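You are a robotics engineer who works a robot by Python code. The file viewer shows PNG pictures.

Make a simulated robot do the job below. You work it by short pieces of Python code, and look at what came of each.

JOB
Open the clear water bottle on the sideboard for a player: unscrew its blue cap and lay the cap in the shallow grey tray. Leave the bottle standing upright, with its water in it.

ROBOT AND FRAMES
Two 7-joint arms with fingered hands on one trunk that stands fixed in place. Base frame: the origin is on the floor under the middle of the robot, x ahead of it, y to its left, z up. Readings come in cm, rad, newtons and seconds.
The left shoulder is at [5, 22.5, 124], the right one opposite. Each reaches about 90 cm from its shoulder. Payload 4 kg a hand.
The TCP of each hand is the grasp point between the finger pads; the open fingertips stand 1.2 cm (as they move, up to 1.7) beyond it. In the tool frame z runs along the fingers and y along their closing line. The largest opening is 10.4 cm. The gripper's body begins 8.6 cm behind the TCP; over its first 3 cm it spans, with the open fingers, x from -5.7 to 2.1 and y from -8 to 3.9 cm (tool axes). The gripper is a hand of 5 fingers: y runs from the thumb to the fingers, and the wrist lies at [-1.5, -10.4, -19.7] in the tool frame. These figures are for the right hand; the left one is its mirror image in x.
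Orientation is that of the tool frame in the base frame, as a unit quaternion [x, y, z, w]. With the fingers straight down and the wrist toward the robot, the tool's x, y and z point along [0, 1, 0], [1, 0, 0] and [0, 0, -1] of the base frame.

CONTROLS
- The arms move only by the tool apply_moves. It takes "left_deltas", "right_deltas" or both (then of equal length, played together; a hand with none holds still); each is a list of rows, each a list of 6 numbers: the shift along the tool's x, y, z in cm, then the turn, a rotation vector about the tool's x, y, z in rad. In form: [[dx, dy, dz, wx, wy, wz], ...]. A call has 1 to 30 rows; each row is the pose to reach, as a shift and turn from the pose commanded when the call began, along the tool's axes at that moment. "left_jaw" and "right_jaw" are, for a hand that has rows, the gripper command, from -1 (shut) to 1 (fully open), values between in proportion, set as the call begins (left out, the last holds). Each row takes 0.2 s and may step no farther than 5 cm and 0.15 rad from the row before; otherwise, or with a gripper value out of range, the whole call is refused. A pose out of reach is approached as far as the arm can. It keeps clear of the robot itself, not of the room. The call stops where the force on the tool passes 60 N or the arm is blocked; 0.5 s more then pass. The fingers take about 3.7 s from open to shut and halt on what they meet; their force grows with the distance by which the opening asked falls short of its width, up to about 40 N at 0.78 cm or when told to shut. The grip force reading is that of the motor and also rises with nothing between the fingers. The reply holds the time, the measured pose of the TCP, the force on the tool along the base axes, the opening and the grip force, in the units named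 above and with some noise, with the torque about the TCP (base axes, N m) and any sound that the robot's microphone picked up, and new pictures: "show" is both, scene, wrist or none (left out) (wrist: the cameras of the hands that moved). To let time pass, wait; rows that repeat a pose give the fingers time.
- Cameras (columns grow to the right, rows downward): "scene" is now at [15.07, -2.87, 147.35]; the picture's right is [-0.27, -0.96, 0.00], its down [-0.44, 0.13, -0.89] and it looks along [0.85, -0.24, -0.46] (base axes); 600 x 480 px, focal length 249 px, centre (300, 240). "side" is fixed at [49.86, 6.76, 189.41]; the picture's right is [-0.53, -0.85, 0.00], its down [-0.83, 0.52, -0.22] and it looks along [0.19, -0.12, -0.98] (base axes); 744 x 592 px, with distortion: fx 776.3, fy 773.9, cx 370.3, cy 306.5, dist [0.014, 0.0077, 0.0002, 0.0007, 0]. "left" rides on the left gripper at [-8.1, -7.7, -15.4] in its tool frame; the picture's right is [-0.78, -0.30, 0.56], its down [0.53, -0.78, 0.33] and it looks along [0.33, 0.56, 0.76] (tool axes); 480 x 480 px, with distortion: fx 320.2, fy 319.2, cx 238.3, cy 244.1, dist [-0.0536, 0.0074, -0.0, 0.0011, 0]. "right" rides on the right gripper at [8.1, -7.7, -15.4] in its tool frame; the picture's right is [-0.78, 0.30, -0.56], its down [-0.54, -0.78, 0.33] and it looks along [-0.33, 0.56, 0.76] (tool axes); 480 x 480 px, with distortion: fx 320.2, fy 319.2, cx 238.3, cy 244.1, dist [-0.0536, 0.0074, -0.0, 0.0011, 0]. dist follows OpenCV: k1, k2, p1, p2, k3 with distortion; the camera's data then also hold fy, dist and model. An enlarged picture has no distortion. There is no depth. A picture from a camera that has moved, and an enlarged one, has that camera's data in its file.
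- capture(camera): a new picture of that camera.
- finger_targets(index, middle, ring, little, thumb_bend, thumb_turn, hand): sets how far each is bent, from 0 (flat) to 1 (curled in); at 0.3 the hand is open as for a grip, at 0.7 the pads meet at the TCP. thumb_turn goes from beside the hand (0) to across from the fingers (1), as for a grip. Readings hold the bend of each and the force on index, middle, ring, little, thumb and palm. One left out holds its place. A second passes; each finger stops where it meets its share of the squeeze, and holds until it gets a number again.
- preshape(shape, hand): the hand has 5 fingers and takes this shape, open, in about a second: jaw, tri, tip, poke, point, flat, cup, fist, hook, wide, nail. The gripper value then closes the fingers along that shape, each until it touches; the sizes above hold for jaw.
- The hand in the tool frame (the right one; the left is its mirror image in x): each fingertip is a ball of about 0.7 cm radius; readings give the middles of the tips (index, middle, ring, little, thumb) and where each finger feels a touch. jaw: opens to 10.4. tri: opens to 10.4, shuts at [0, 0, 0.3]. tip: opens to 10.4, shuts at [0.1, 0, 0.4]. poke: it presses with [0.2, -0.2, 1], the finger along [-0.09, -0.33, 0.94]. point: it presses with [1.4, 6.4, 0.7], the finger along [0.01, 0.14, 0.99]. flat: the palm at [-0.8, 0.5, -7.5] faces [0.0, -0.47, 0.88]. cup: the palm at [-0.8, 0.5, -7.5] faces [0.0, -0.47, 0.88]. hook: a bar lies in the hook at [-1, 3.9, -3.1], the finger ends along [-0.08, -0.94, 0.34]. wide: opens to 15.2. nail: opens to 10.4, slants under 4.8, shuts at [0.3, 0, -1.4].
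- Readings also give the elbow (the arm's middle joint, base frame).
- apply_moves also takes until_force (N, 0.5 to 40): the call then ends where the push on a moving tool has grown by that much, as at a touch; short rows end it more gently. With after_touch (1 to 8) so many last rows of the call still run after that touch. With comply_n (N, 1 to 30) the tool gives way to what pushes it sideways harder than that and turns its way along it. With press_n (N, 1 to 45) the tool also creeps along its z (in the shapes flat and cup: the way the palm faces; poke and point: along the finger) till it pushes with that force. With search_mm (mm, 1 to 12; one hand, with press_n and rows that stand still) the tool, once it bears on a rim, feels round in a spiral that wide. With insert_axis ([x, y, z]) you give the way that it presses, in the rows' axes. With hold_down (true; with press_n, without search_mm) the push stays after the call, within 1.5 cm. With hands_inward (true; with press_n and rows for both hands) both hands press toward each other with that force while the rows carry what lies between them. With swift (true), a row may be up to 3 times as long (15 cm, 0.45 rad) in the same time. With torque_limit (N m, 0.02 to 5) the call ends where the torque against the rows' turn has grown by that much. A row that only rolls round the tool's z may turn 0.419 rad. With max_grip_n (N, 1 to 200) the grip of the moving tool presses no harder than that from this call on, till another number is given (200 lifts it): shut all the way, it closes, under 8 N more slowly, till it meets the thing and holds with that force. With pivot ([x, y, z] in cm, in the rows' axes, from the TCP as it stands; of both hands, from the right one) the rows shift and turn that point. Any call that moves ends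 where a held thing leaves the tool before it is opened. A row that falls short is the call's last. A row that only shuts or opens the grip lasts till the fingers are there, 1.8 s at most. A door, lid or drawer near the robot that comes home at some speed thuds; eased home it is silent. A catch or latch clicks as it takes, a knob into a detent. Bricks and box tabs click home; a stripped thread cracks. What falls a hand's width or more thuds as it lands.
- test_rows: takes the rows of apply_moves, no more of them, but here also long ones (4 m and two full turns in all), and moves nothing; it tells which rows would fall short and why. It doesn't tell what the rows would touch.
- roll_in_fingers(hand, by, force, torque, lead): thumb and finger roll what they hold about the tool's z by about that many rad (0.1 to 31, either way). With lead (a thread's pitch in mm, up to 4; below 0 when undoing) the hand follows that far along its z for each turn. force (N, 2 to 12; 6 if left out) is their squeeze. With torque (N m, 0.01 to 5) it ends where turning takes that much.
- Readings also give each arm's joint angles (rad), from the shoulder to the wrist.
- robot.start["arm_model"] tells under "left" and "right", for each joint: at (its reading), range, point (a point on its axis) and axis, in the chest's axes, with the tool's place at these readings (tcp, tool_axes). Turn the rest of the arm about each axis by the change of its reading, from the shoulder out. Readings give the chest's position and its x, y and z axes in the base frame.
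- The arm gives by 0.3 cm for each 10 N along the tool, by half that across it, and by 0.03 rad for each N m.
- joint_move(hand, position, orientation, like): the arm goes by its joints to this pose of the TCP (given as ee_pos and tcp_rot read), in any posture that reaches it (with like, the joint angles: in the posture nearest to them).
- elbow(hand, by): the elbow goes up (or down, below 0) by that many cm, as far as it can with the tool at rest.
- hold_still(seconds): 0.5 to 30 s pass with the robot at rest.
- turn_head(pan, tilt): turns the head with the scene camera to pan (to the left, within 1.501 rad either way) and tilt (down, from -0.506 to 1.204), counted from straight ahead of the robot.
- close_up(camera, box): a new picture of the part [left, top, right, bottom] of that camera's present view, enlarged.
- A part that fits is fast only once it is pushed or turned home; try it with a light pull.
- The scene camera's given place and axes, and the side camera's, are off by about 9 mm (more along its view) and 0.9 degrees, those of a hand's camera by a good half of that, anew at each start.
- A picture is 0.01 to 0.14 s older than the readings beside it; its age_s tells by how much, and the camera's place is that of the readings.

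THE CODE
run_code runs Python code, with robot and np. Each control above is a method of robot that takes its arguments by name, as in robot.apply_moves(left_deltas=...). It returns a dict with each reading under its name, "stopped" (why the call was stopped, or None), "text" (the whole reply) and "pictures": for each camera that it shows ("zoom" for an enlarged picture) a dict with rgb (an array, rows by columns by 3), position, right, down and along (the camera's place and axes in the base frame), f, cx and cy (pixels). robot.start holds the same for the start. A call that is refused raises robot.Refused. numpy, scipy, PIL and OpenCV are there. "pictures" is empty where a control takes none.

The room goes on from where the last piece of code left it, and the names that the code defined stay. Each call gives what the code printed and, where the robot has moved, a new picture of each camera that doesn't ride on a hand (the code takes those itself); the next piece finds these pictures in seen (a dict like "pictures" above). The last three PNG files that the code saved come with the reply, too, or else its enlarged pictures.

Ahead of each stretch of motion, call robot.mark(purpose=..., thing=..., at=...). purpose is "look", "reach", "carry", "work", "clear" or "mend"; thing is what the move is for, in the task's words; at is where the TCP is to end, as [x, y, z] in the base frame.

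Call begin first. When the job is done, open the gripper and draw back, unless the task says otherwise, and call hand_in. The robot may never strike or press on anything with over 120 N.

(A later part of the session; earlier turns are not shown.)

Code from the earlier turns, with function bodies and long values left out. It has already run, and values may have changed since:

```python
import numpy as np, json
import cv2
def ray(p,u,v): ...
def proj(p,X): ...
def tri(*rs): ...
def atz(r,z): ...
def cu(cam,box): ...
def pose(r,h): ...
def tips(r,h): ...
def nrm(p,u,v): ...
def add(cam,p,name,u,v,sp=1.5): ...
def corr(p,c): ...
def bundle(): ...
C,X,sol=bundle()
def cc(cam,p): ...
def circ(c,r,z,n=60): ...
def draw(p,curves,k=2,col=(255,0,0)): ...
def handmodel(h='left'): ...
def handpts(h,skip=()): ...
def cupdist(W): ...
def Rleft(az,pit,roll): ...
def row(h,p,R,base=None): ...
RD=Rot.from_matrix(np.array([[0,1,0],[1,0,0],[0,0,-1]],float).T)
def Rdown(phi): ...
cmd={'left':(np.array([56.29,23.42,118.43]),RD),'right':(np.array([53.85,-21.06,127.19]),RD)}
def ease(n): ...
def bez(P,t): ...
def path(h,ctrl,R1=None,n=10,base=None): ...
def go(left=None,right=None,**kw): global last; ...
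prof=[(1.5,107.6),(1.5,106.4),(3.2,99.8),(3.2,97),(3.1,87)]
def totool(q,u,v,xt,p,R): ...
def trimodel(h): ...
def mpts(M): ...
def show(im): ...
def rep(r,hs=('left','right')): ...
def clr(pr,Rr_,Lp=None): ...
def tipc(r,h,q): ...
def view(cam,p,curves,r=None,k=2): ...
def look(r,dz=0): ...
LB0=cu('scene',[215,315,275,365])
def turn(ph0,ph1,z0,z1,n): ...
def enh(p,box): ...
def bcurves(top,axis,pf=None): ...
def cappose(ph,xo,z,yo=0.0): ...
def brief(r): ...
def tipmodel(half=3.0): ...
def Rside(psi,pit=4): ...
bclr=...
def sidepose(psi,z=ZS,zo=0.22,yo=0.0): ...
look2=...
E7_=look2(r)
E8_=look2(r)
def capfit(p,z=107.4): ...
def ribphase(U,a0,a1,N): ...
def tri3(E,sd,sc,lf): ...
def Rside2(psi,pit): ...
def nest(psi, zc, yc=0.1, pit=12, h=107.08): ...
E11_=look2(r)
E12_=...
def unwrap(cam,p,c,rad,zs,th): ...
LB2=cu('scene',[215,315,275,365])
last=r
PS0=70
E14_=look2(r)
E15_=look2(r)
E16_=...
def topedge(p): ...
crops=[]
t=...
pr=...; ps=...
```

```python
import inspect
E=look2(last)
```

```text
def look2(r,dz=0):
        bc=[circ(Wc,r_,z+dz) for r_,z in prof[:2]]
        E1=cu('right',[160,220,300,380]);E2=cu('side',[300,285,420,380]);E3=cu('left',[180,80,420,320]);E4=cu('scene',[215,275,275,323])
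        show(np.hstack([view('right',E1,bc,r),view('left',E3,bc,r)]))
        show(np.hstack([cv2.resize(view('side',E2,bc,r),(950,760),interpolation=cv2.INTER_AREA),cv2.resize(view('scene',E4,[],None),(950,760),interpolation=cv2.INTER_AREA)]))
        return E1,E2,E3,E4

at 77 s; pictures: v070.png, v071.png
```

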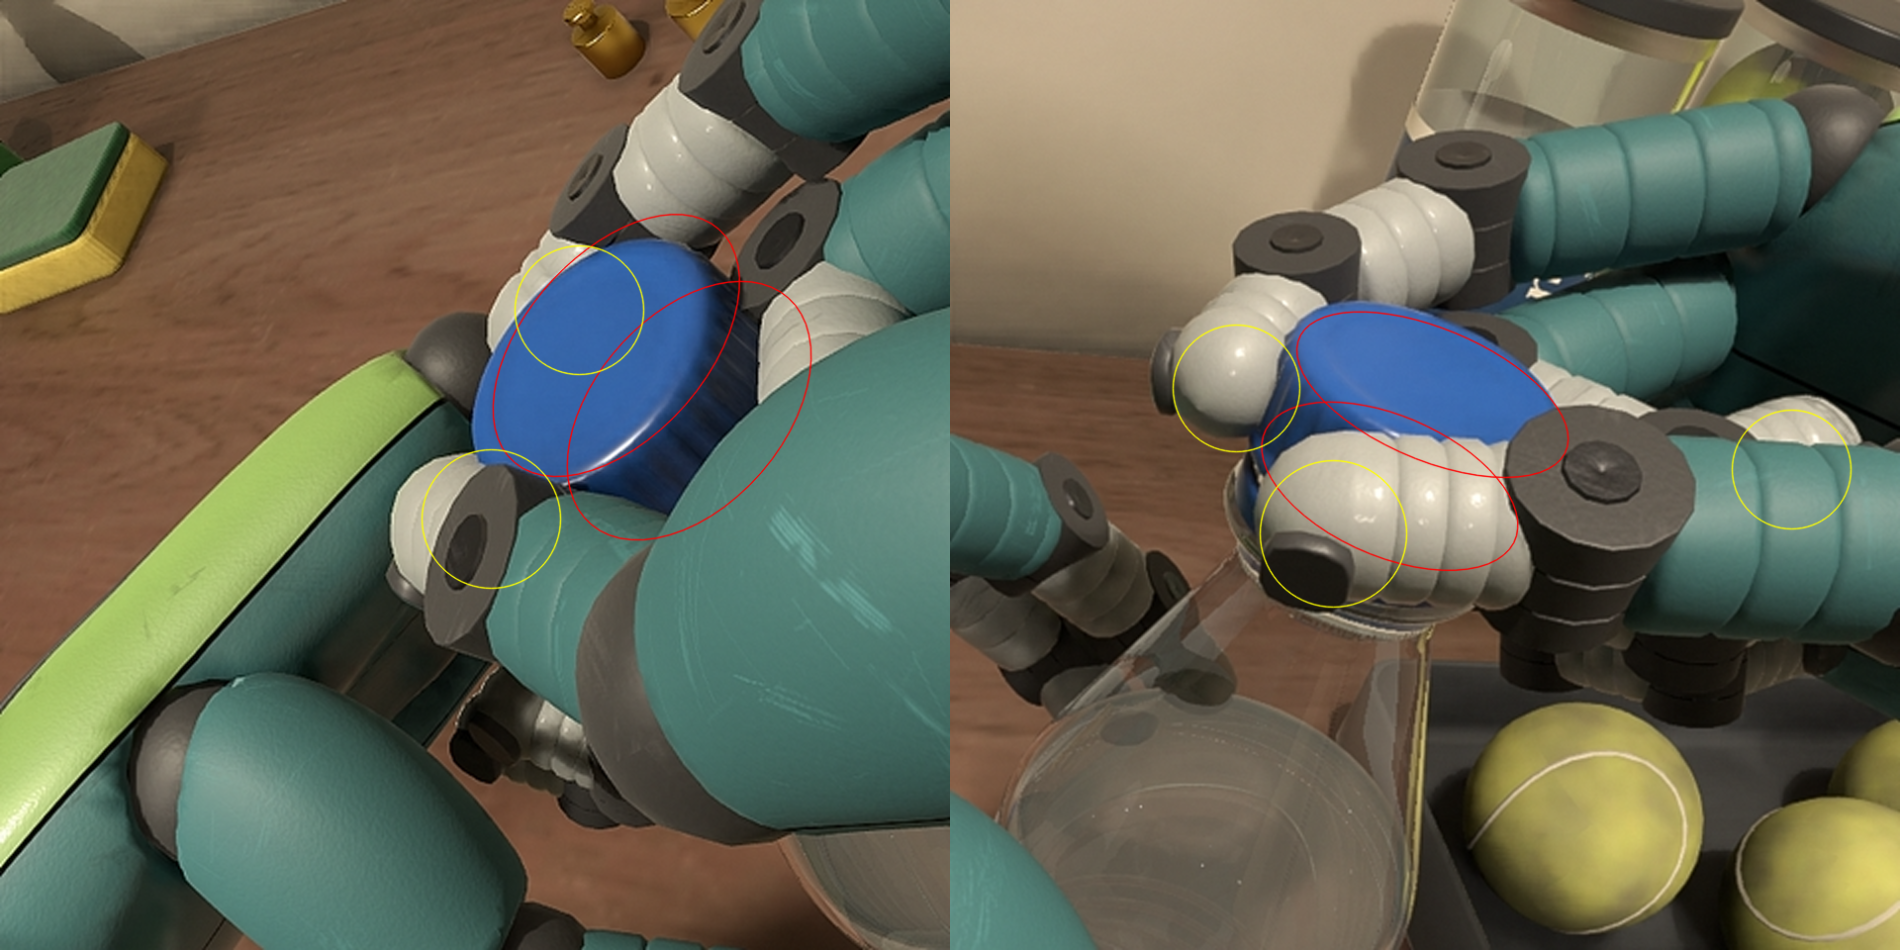

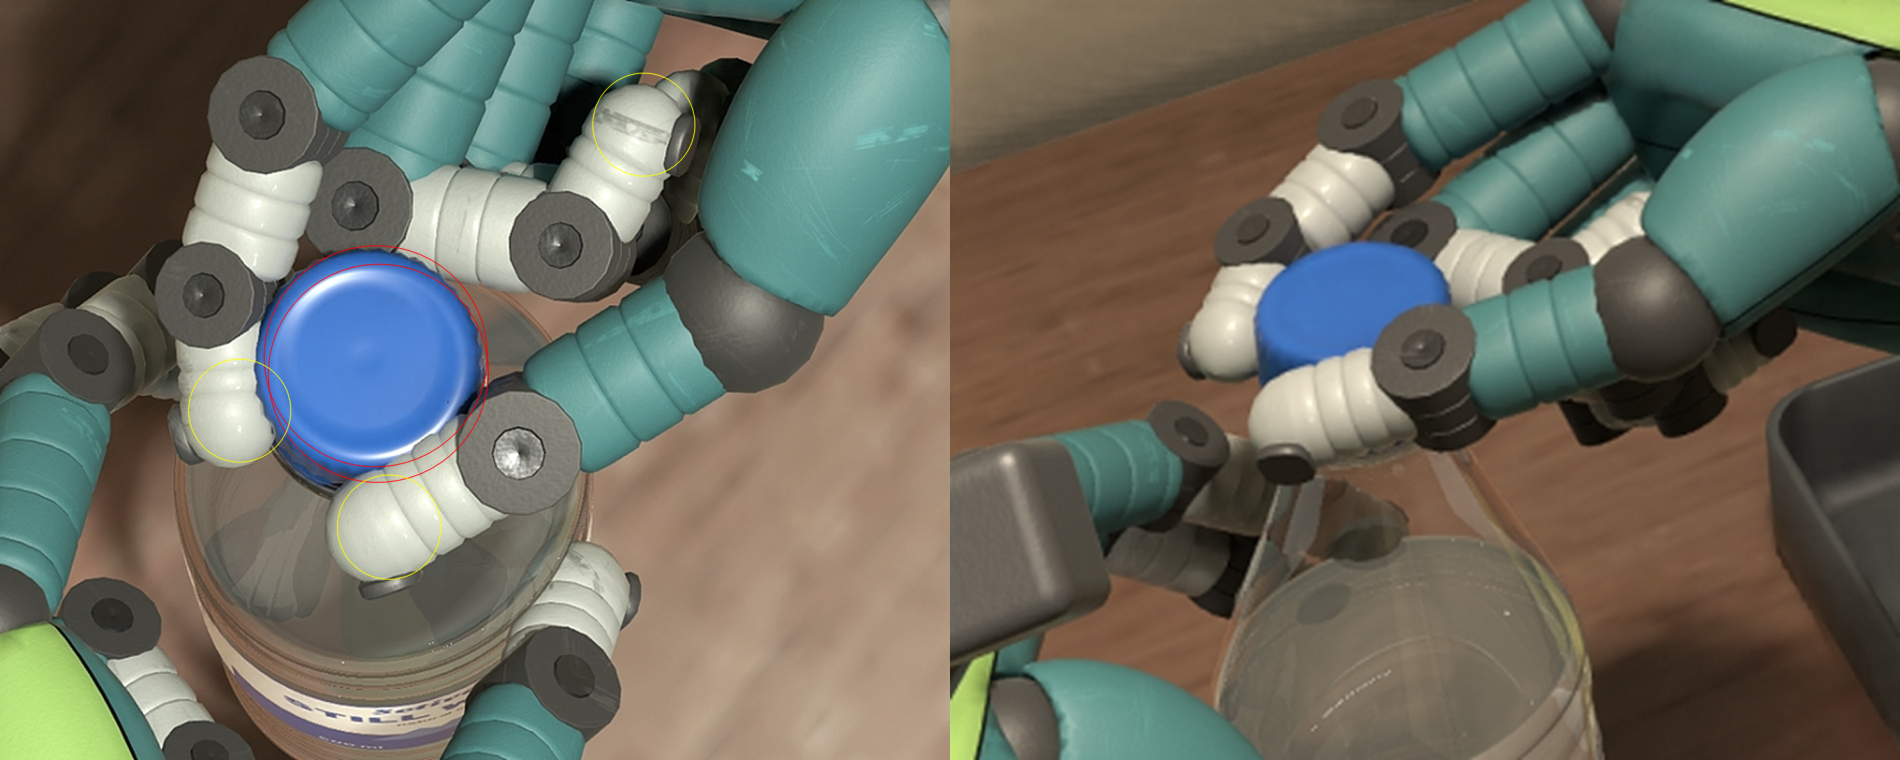

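```python
c,U=capfit(E[1]);print(c,[tuple(np.round(ribphase(U,a,a+70,32),2)) for a in (20,60,200,240,290)])
brief(last)
print(last['right_joint angles'] if 'right_joint angles' in last else [k for k in last])
```

```text
[ 65.05   0.22 107.4 ] [(np.float64(0.32), np.float64(-4.12)), (np.float64(0.6), np.float64(-2.54)), (np.float64(0.55), np.float64(-4.38)), (np.float64(0.54), np.float64(-4.95)), (np.float64(0.3), np.float64(-4.78))]
t 77.2 None 
 R [63.55, 0.96, 106.75] F [0.3, -3.0, 0.7] T [-0.11, -0.17, -0.31] ff [28.1, 33.2, 0.0, 0.1, 40.5, 0.0] g 40.1 w 1.98 
   tips [[0.07, 2.16, 0.17], [-0.85, -0.13, -6.06], [0.22, -0.43, 0.28]] touch [[0.1, 2.09, -0.3], [-0.9, 1.7, -2.64], None, None, [0.19, -0.43, -0.66]] 
 L [65.05, 0.07, 98.81] F [-0.8, 2.2, 9.7] T [-0.07, 0.05, 0.28] ff [18.7, 20.1, 0.1, 0.0, 38.1, 0.0] tips [[-0.85, 3.24, 0.29], [0.83, 3.28, 0.3], [-0.26, -3.4, 0.3]] ["right joints allow a turn about the tool's z of: [1.92, 0.0]"]
[1.028, 0.482, -1.012, 1.201, -0.876, 0.787, -2.995]
at 77 s; pictures: none, as the robot has not moved
```

```python
tg=nest(119.4,-1.55,0.9,13,107.0)
robot.mark(purpose='work',thing='blue cap of the water bottle',at=[float(x) for x in tg[0]])
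r=go(right=[nest(113.8+5.6*e,-1.55,0.9,13,107.0) for e in (0.25,0.5,0.75,1.0)])
brief(r)
E=look2(r)
c,U=capfit(E[1]);print(c,[tuple(float(x) for x in np.round(ribphase(U,a,a+70,32),2)) for a in (20,60,200,240,290)])
```

```text
t 78.4 None 
 R [63.47, 0.96, 106.78] F [-0.2, -2.7, -0.5] T [-0.01, -0.08, -0.09] ff [29.5, 35.0, 0.0, 0.1, 43.7, 0.0] g 39.9 w 1.97 
   tips [[0.11, 2.09, 0.18], [-0.87, -0.07, -6.07], [0.22, -0.43, 0.28]] touch [[0.03, 2.15, -0.36], [-0.98, 1.39, -2.81], None, None, [0.22, -0.41, -0.79]] 
 L [65.03, 0.05, 98.84] F [-0.7, 3.1, 11.0] T [-0.08, 0.2, 0.07] ff [19.5, 19.5, 0.0, 0.0, 37.2, 0.1] tips [[-0.85, 3.24, 0.29], [0.84, 3.28, 0.4], [0.03, -3.23, 0.32]] ["right joints allow a turn about the tool's z of: [1.745, 0.0]"]
[ 65.02   0.25 107.4 ] [(0.11, 4.2), (0.63, -5.42), (0.56, 4.86), (0.5, 4.31), (0.29, 4.27)]
at 78 s; pictures: scene, side, v072.png, v073.png
```

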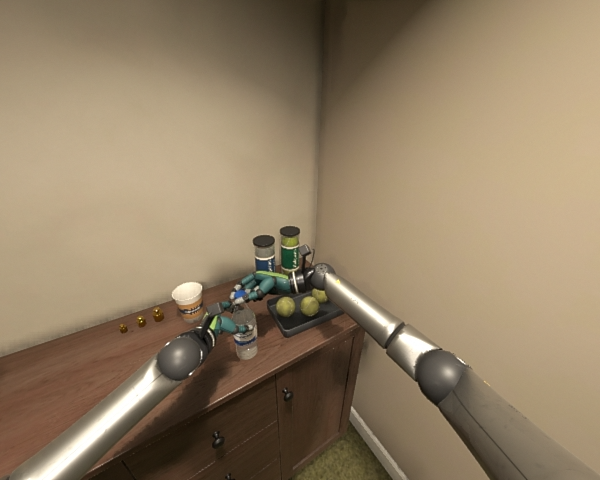

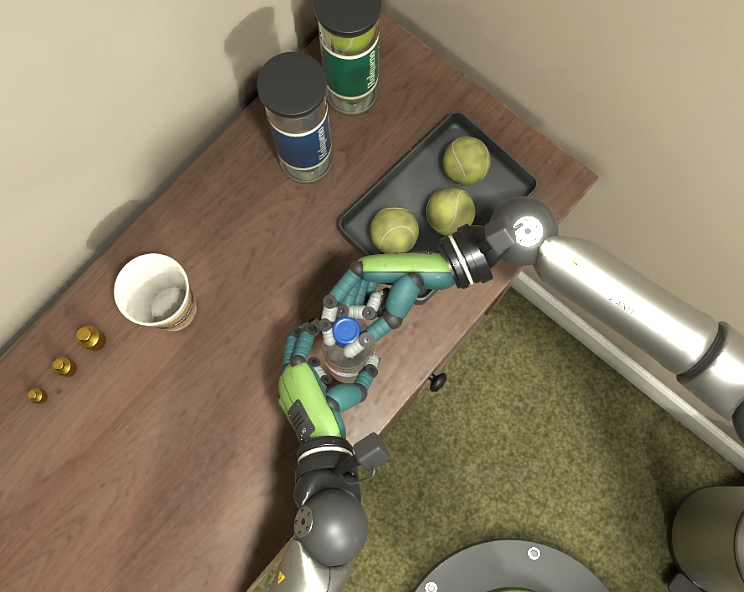

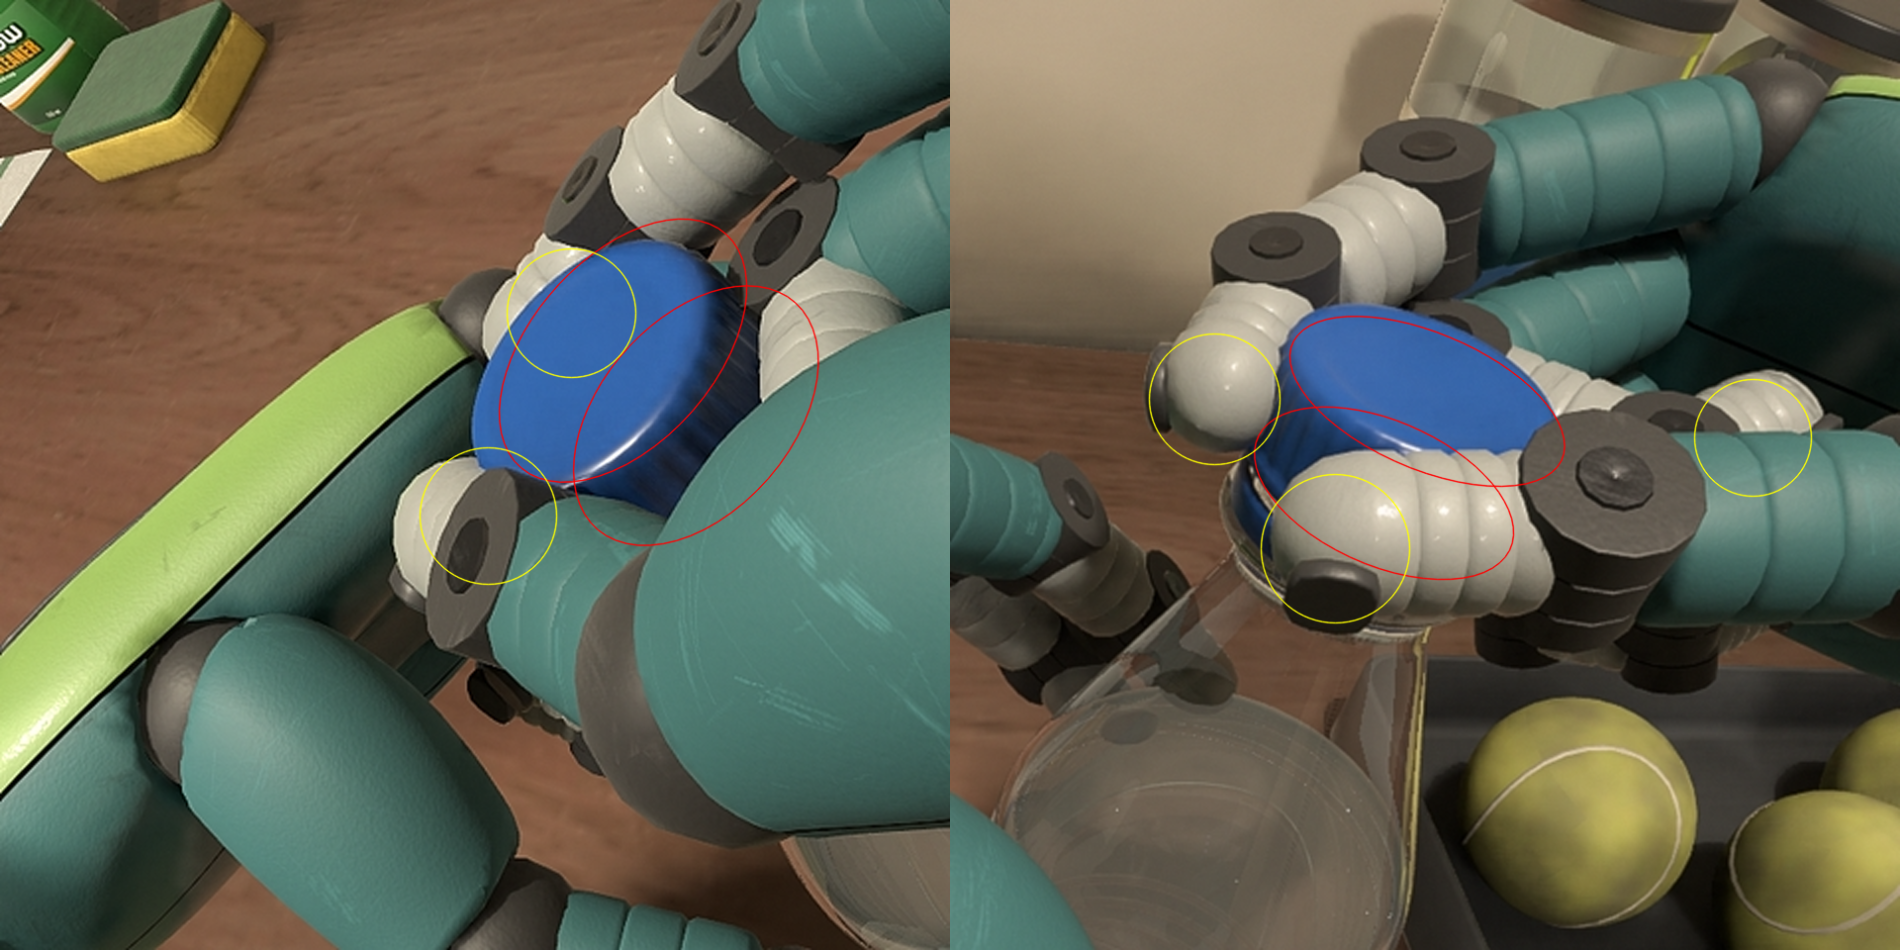

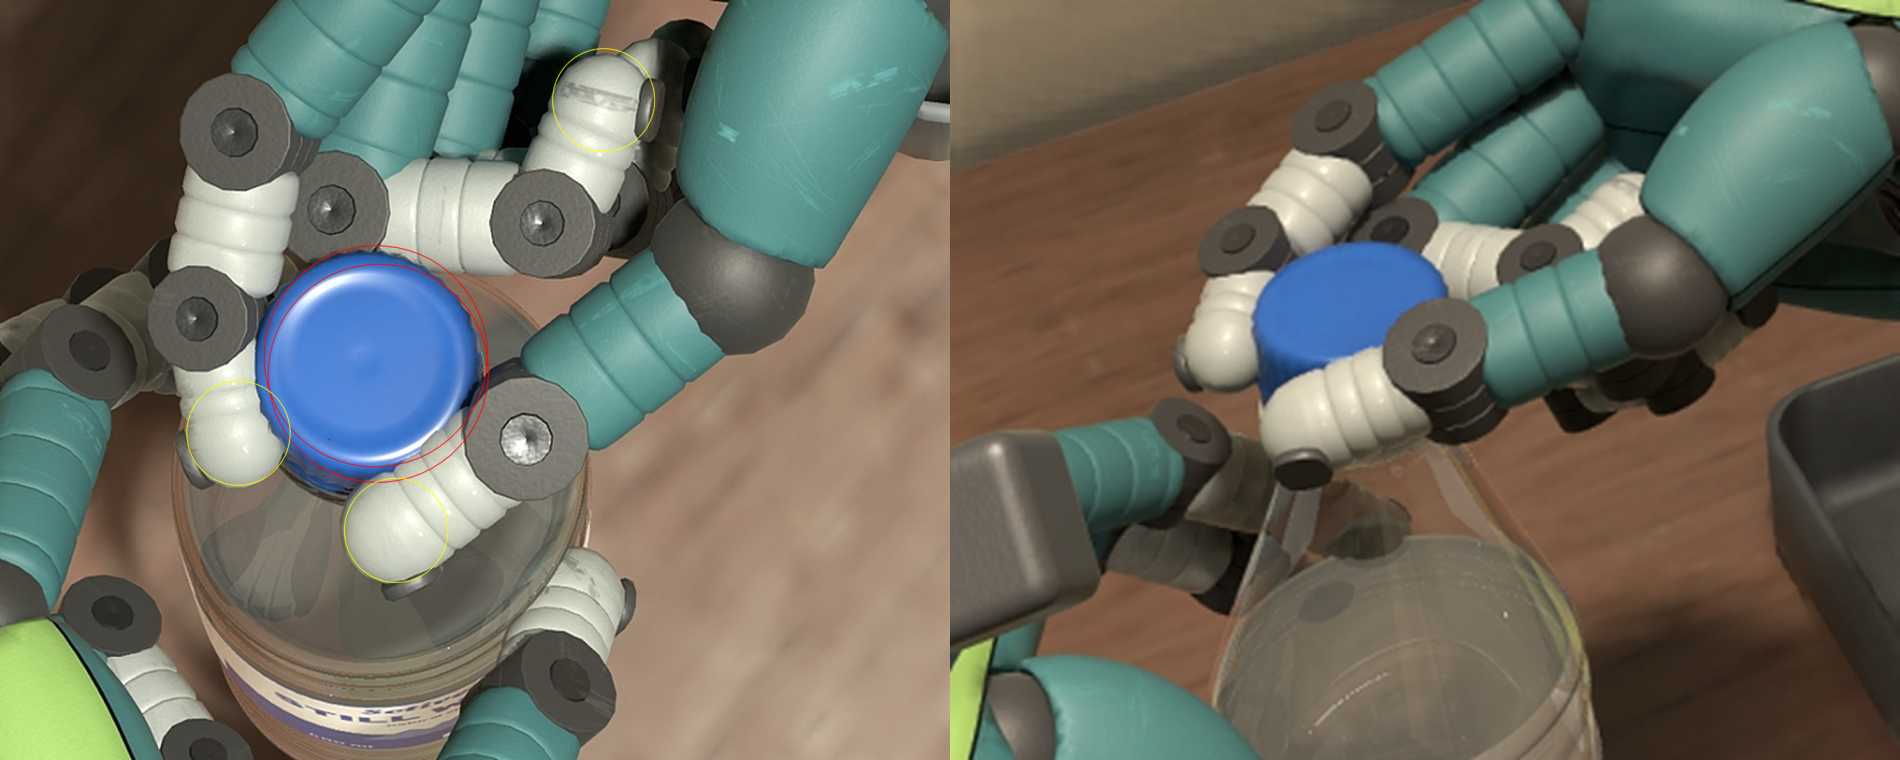

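```python
print(prof, RD.as_matrix(), X.keys() if hasattr(X,'keys') else X)
print(last['text'])
T1=cu('side',[325,100,555,310]);show(T1['rgb'])
```

```text
[(1.5, 107.6), (1.5, 106.4), (3.2, 99.8), (3.2, 97), (3.1, 87)] [[ 0.  1.  0.]
 [ 1.  0.  0.]
 [ 0.  0. -1.]] dict_keys(['b1', 'b2', 'b3', 'bcorner', 'can1', 'can2', 'cap', 'corner', 'cup', 't1', 't2', 't3', 't4', 'w1', 'w2', 'w3'])
time: 78.4
left_ee_pos: [65.03, 0.05, 98.84]
left_tcp_rot: [0.529, 0.719, -0.221, 0.393]
left_contact_force: [-0.7, 3.1, 11.0]
left_torque: [-0.08, 0.2, 0.07]
left_gripper_width: 4.24
left_grasp_force: 38.2
left_shape: tri
left_bend: [0.51, 0.5, 1.0, 1.0, 0.55, 1.0]
left_finger forces: [19.5, 19.5, 0.0, 0.0, 37.2, 0.1]
left_fingertips: [[-0.85, 3.24, 0.29], [0.84, 3.28, 0.4], [2.52, -0.36, -6.57], [3.64, -0.49, -7.09], [0.03, -3.23, 0.32]]
left_touch: [[-0.79, 2.81, 0.32], [0.82, 2.94, 0.41], -, -, [0.04, -2.91, 0.24]]
left_joint angles: [0.798, 0.49, -0.988, 1.716, 0.248, -0.815, 1.806]
left_elbow: [28.15, 37.37, 102.78]
right_ee_pos: [63.47, 0.96, 106.78]
right_tcp_rot: [0.397, 0.676, 0.314, -0.535]
right_contact_force: [-0.2, -2.7, -0.5]
right_torque: [-0.01, -0.08, -0.09]
right_gripper_width: 1.97
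right_grasp_force: 39.9
right_shape: tip
right_bend: [0.61, 1.0, 1.0, 1.0, 0.72, 1.0]
right_finger forces: [29.5, 35.0, 0.0, 0.1, 43.7, 0.0]
right_fingertips: [[0.11, 2.09, 0.18], [-0.87, -0.07, -6.07], [-2.44, -0.42, -6.54], [-3.67, -0.51, -6.99], [0.22, -0.43, 0.28]]
right_touch: [[0.03, 2.15, -0.36], [-0.98, 1.39, -2.81], -, -, [0.22, -0.41, -0.79]]
right_joint angles: [0.986, 0.367, -0.806, 1.066, -1.028, 1.031, -3.012]
right_elbow: [33.22, -33.75, 106.83]
right joints allow a turn about the tool's z of: [1.745, 0.0]
chest position: [0.06, 0.01, 124.01]
chest axes: [[1.0, 0.0, 0.0004], [0.0, 1.0, 0.0], [-0.0004, 0.0, 1.0]]
head pan, tilt: [-0.278, 0.482]
at 78 s; pictures: v074.png
```

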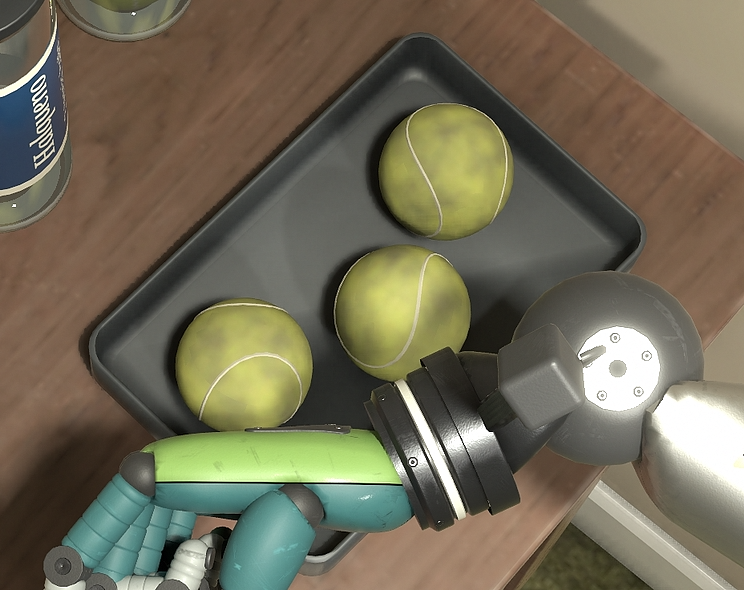

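```python
BALLS=np.array([(76.27,-13.53,90.3),(74.53,-21.36,90.3),(79.46,-27.12,90.3)])
TR=np.array([(66.25,-11.33),(71.7,-33.37),(86.38,-30.07),(80.92,-7.92)])
def trimodel2(half):
    M=tipmodel(half)
    M[0]=(np.array([[0.9,2.9,-7.6],[0.85,2.7+0.3*half,-3.6],[0.8,1.2+0.72*half,-1.15],[0.8,half,0.3]]),0.85)
    M[1]=(np.array([[-1.0,3.4,-7.6],[-1.0,4.2+0.34*half,-3.7],[-0.95,1.8+0.78*half,-1.1],[-0.85,half,0.35]]),0.85)
    return M
def envclr(p,R,MP):
    P,Rd,I=MP;W=p+R.apply(P);Rd=np.where(P[:,2]>-0.5,0.72,Rd)
    db=(np.linalg.norm(W[:,None]-BALLS[None],axis=2)-3.35).min(1)-Rd
    dt=[]
    for i in range(4):
        a,b=TR[i],TR[(i+1)%4];t=np.clip((W[:,:2]-a)@(b-a)/((b-a)@(b-a)),0,1);d=np.linalg.norm(W[:,:2]-a-t[:,None]*(b-a),axis=1)
        dt.append(np.hypot(d,np.maximum(W[:,2]-89.8,0))-0.4-Rd)
    dt=np.min(dt,0)
    dc=np.min([np.hypot(np.maximum(np.hypot(*(W[:,:2]-c).T)-4.1,0),np.maximum(W[:,2]-107.6,0))-Rd for c in ((93,-9.6),(98.2,-20.3))])
    return db.min(),dt.min(),dc
def inside(q):
    return min(np.cross(np.r_[TR[(i+1)%4]-TR[i],0],np.r_[q-TR[i],0])[2]/np.linalg.norm(TR[(i+1)%4]-TR[i]) for i in range(4))
for nm,M in (('tip',tipmodel(2.8)),('tri',trimodel2(2.8))):
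    MP=mpts(M);res=[]
    for x in np.arange(67,86,0.5):
        for y in np.arange(-33,-8,0.5):
            if inside(np.array([x,y]))<2.2 or (np.hypot(*(BALLS[:,:2]-[x,y]).T)<4.9).any(): continue
            for ph in range(-90,121,10):
                c=envclr(np.array([x,y,88.05]),Rdown(ph),MP);res.append((min(c),x,y,ph,c))
    res.sort(key=lambda t:-t[0]);seen_=[]
    for t in res:
        if any(np.hypot(t[1]-s[1],t[2]-s[2])<3 and abs(t[3]-s[3])<25 for s in seen_): continue
        seen_.append(t);print(nm,np.round(t[:4],2),np.round(t[4],2))
        if len(seen_)>7:break
```

```text
tip [  0.47  81.   -20.5  120.  ] [0.47 0.59 5.54]
tip [  0.36  80.5  -18.5   80.  ] [0.43 0.36 5.63]
tip [  0.3  70.  -16.  -90. ] [0.3  0.35 8.47]
tip [  0.21  73.   -28.   -60.  ] [ 0.48  0.21 12.02]
tip [ -0.04  70.5  -15.   -50.  ] [ 0.05 -0.04 15.83]
tip [ -0.2  81.5 -19.5 -70. ] [-0.2   0.2   0.36]
tip [ -0.27  69.5  -15.   120.  ] [-0.24 -0.27 13.65]
tip [ -0.3  74.5 -29.5 -30. ] [-0.11 -0.3  16.87]
tri [  0.35  81.5  -20.   110.  ] [0.55 0.35 5.25]
tri [  0.04  72.5  -26.5  -60.  ] [ 0.04  0.09 12.  ]
tri [ -0.09  70.   -15.5  -80.  ] [-0.09 -0.06 10.43]
tri [ -0.23  81.5  -19.5  -70.  ] [-0.23 -0.2   0.36]
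tri [ -0.3  79.5 -19.5  70. ] [-0.26 -0.3   7.12]
tri [ -0.4  79.5 -19.  -20. ] [-0.37 -0.4   8.91]
tri [ -0.45  70.5  -18.    90.  ] [-0.45  0.32 13.77]
tri [ -0.51  73.   -28.5  120.  ] [-0.48 -0.51 16.32]
at 78 s; pictures: none, as the robot has not moved
```

```python
print((Rside(119.4,90)*Rdown(29.4).inv()).magnitude())
HPr,HRr,HIr=mpts(tipmodel(3.1))
W1=np.array([65.0,0.12])
def ss(t): t=np.clip(t,0,1);return t*t*(3-2*t)
def trans(u):
    pit=13+77*np.sin(np.clip(u/0.8,0,1)*np.pi/2)**1.0
    psi=119.4+(8-119.4)*(u**1.5)
    R=Rside(psi,pit)
    p0=nest(119.4,-0.7,0.55,13,107.0)[0]
    p=p0+(np.r_[W1,107.5]-p0)*ss(u/0.3)+np.array([0,0,1.0])*np.sin(np.pi*u)
    return p,R
us=np.linspace(0,1,400);Ps=[trans(u) for u in us]
Lr=np.r_[0,np.cumsum([(Ps[i+1][1]*Ps[i][1].inv()).magnitude() for i in range(399)])];print(Lr[-1])
def ease2(n,a):
    t=np.arange(1,n+1)/n;v=1/(1-a)
    return np.where(t<a,v*t*t/(2*a),np.where(t>1-a,1-v*(1-t)**2/(2*a),v*(t-a/2)))
PP=[nest(119.4,zc,yc,13,107.0) for zc,yc in ((-1.52,0.9),(-1.42,0.88),(-1.22,0.82),(-0.96,0.7),(-0.7,0.55))]+[trans(np.interp(e,Lr/Lr[-1],us)) for e in ease2(23,0.15)]
print([(clr(*q)[0],bclr(*q)) for q in PP])
print(max((PP[i+1][1]*PP[i][1].inv()).magnitude() for i in range(len(PP)-1)))
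print(robot.test_rows(right_deltas=[[float(x) for x in row('right',*q)] for q in PP])['text'])
```

```text
2.7194799110210365e-16
2.650256743859255
[(2.6, -0.5), (2.7, -0.4), (2.8, -0.2), (3.0, 0.1), (3.2, 0.2), (3.2, 0.2), (3.3, 0.2), (3.5, 0.2), (3.8, 0.3), (4.2, 0.4), (4.6, 0.5), (4.9, 0.6), (5.2, 0.6), (5.2, 0.6), (5.0, 0.6), (4.8, 0.6), (4.5, 0.6), (4.3, 0.6), (4.0, 0.6), (3.6, 0.6), (3.4, 0.6), (3.1, 0.6), (2.8, 0.6), (2.6, 0.6), (2.4, 0.6), (2.3, 0.6), (2.3, 0.6), (2.2, 0.5)]
0.13556293661659258
every row is in reach
right fingertips at the last pose, as now bent (base frame): [[65.4, -1.9, 107.1], [64.1, 0.1, 113.3], [62.5, 0.2, 113.9], [61.3, 0.1, 114.3], [65.1, 0.5, 107.1]]
at 78 s; pictures: scene, side
```

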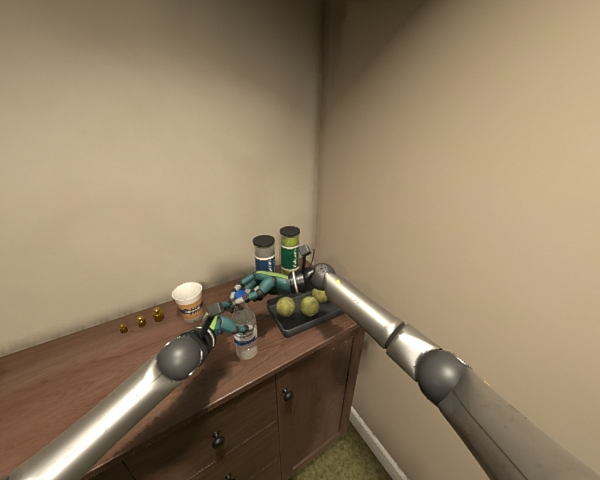

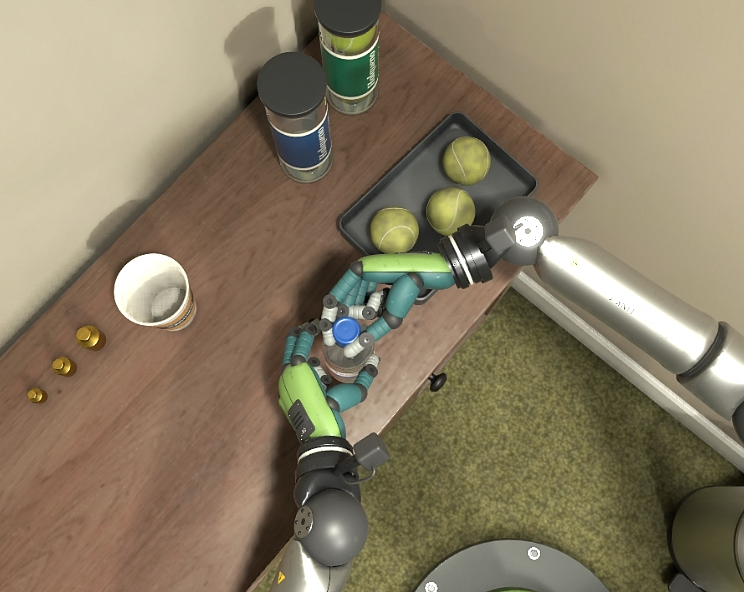

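```python
PP[:5]=[nest(119.4,zc,yc,13,107.0) for zc,yc in ((-1.45,0.9),(-1.32,0.88),(-1.14,0.82),(-0.93,0.7),(-0.7,0.55))]
robot.mark(purpose='reach',thing='blue cap of the water bottle',at=[float(x) for x in PP[-1][0]])
r=go(right=PP,right_jaw=-0.05)
brief(r);print(r['right_joint angles'],r['right_elbow'])
Wc=W1.copy()
E=look(r)
```

```text
t 85.4 None 
 R [65.02, 0.16, 107.29] F [-0.1, 0.2, 0.1] T [0.02, 0.03, 0.0] ff [0.0, 0.0, 0.0, 0.1, 0.1, 0.1] g 0.0 w 4.98 
   tips [[0.0, 3.08, 0.34], [-0.81, -0.29, -4.71], [-0.02, -3.29, 0.34]] touch None 
 L [65.06, -0.03, 98.91] F [0.3, 1.2, 10.8] T [-0.05, 0.18, 0.0] ff [20.1, 18.6, 0.1, 0.1, 37.0, 0.1] tips [[-0.99, 3.16, 0.44], [0.84, 3.28, 0.4], [-0.07, -3.28, 0.31]] ["right joints allow a turn about the tool's z of: [0.175, -2.269]"]
[1.625, -0.218, -1.569, 0.62, -2.058, 2.004, -0.995] [38.69, -12.76, 125.99]
at 85 s; pictures: scene, side, v075.png, v076.png
```

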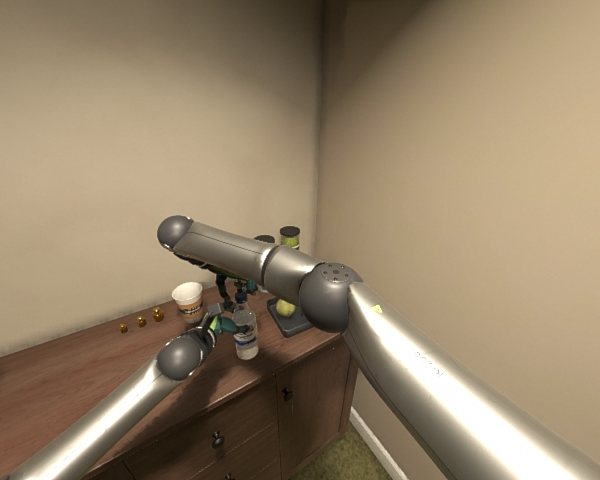

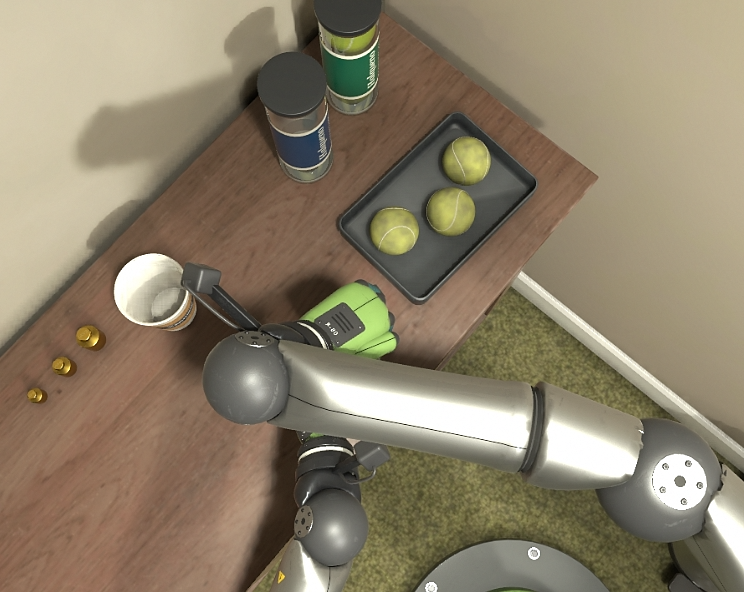

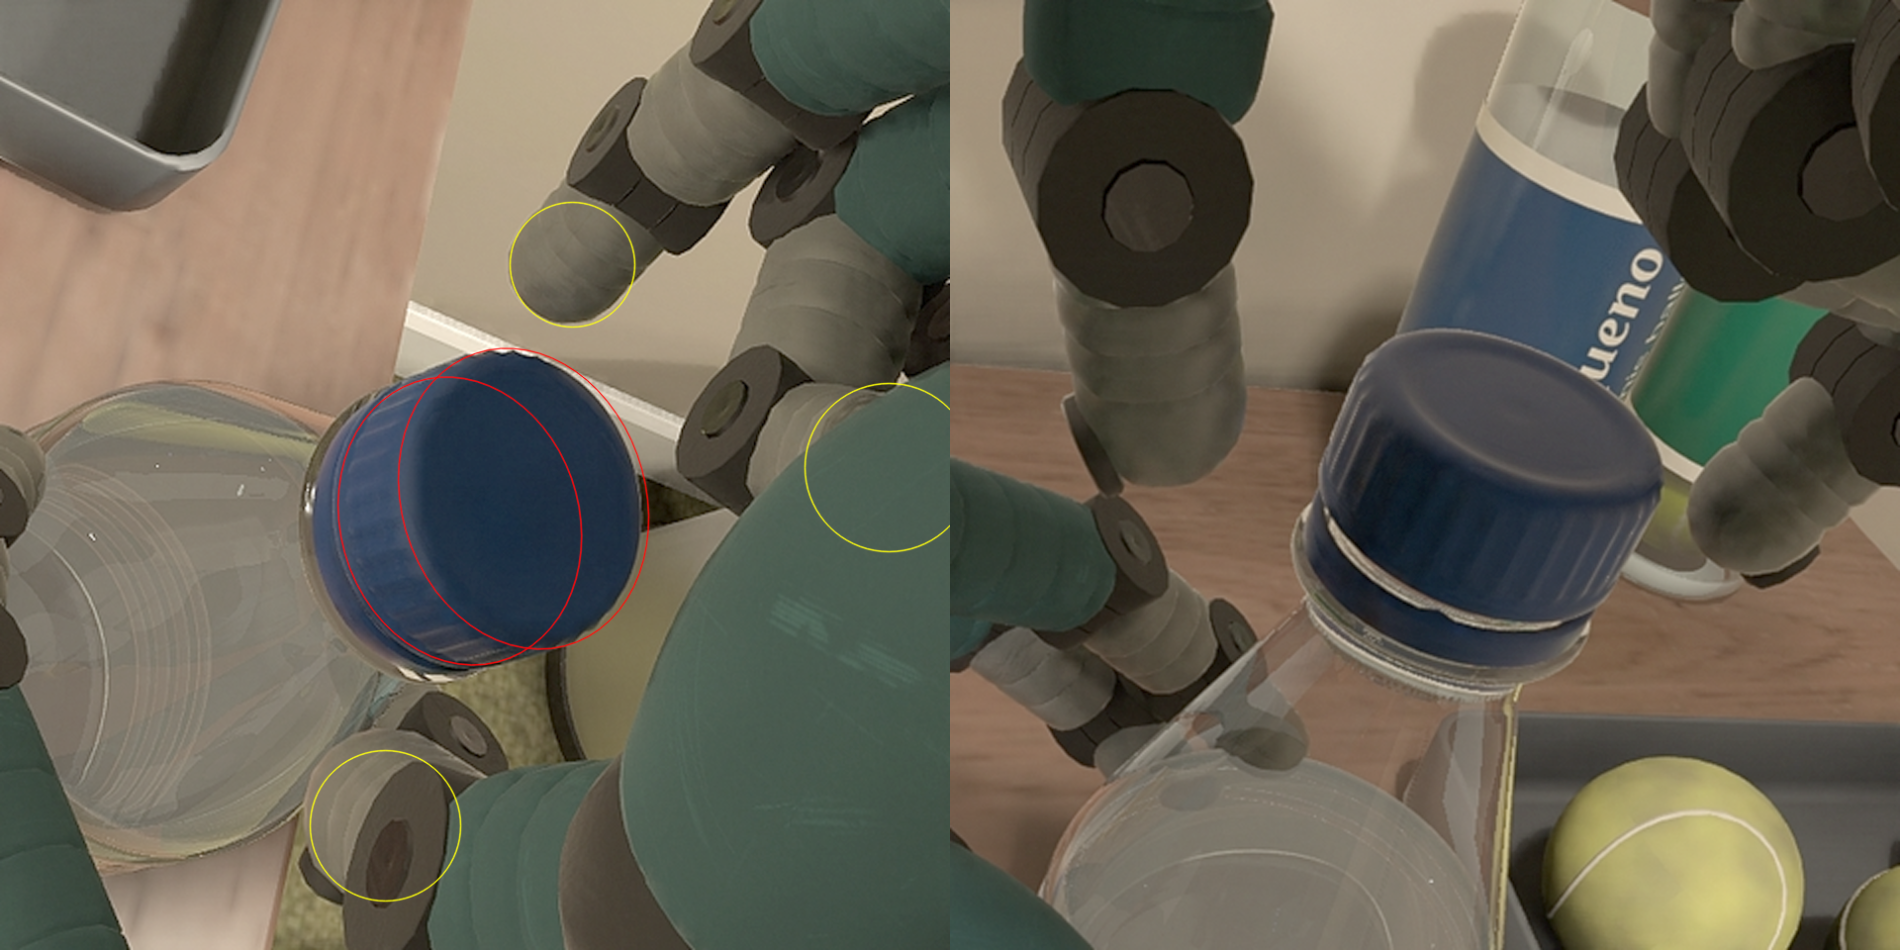

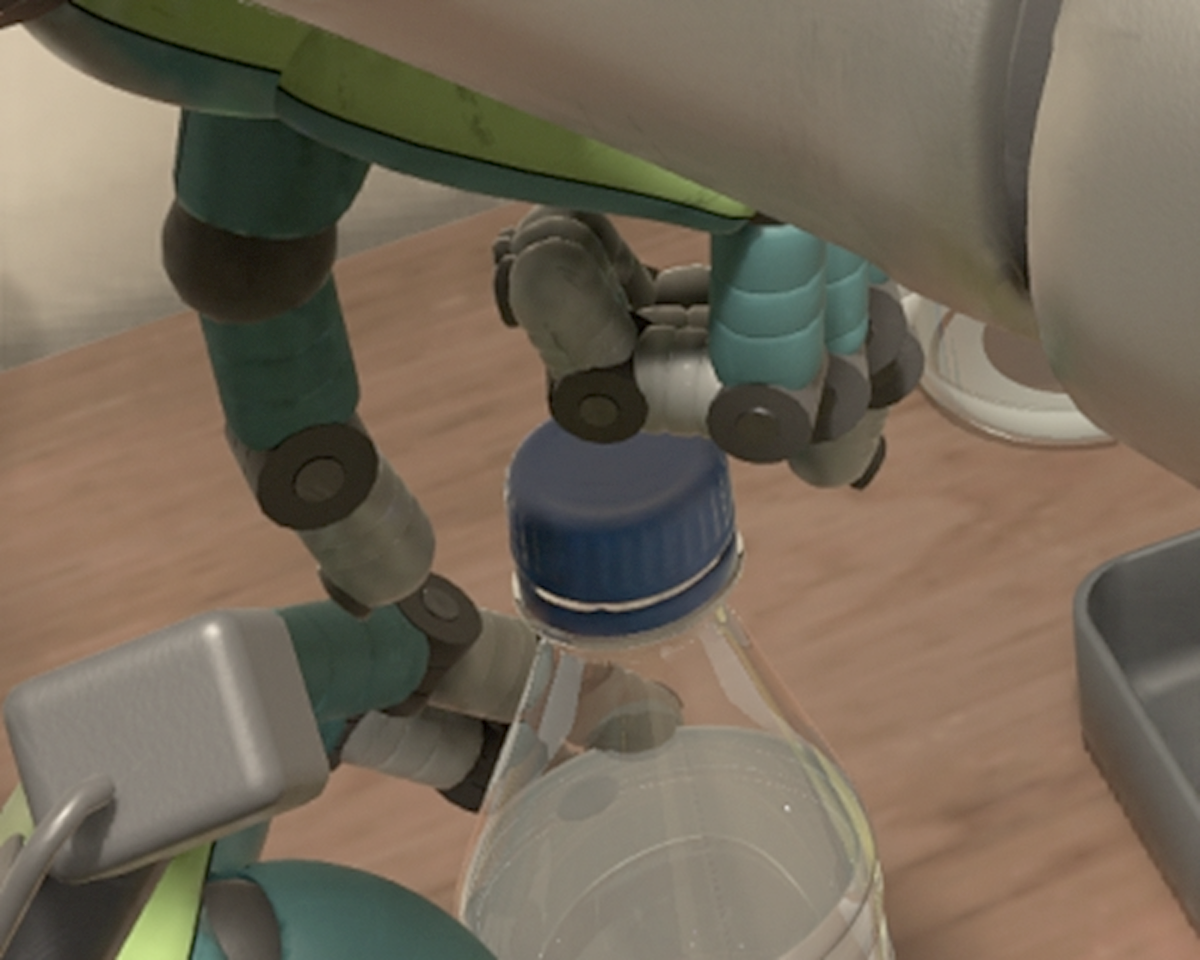

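```python
TRAY0=cu('side',[320,105,560,310])
robot.mark(purpose='work',thing='blue cap of the water bottle',at=[65.0,0.12,107.65])
PP=[cmd['right']]+turn(-82,42,107.5,107.65,10)
try:
    r=go(right=PP,right_jaw=-1,max_grip_n=12,torque_limit=0.4)
    brief(r);print(r['right_joint angles'],r['right_elbow'])
    E=look(r,0.1)
except robot.Refused as e: print('refused',e)
```

```text
t 89.4 None 
 R [65.08, 0.14, 107.56] F [0.0, -0.9, -0.3] T [-0.04, 0.03, -0.03] ff [10.6, 0.2, 0.0, 0.1, 11.0, 0.1] g 11.6 w 2.58 
   tips [[0.01, 1.87, 0.35], [-0.84, -0.2, -5.83], [0.1, -2.12, 0.3]] touch [[0.01, 1.46, 0.44], None, None, None, [0.04, -1.64, 0.31]] 
 L [65.08, -0.02, 98.91] F [-0.1, 1.9, 10.7] T [0.02, 0.01, 0.01] ff [20.4, 18.8, 0.0, 0.0, 36.2, 0.0] tips [[-0.86, 3.15, 0.35], [0.84, 3.28, 0.4], [-0.07, -3.28, 0.31]] ["right joints allow a turn about the tool's z of: [2.269, 0.0]"]
[1.571, 0.393, -1.477, 1.365, -1.752, 1.033, -2.862] [38.03, -33.96, 123.9]
at 89 s; pictures: scene, side, v077.png, v078.png
```

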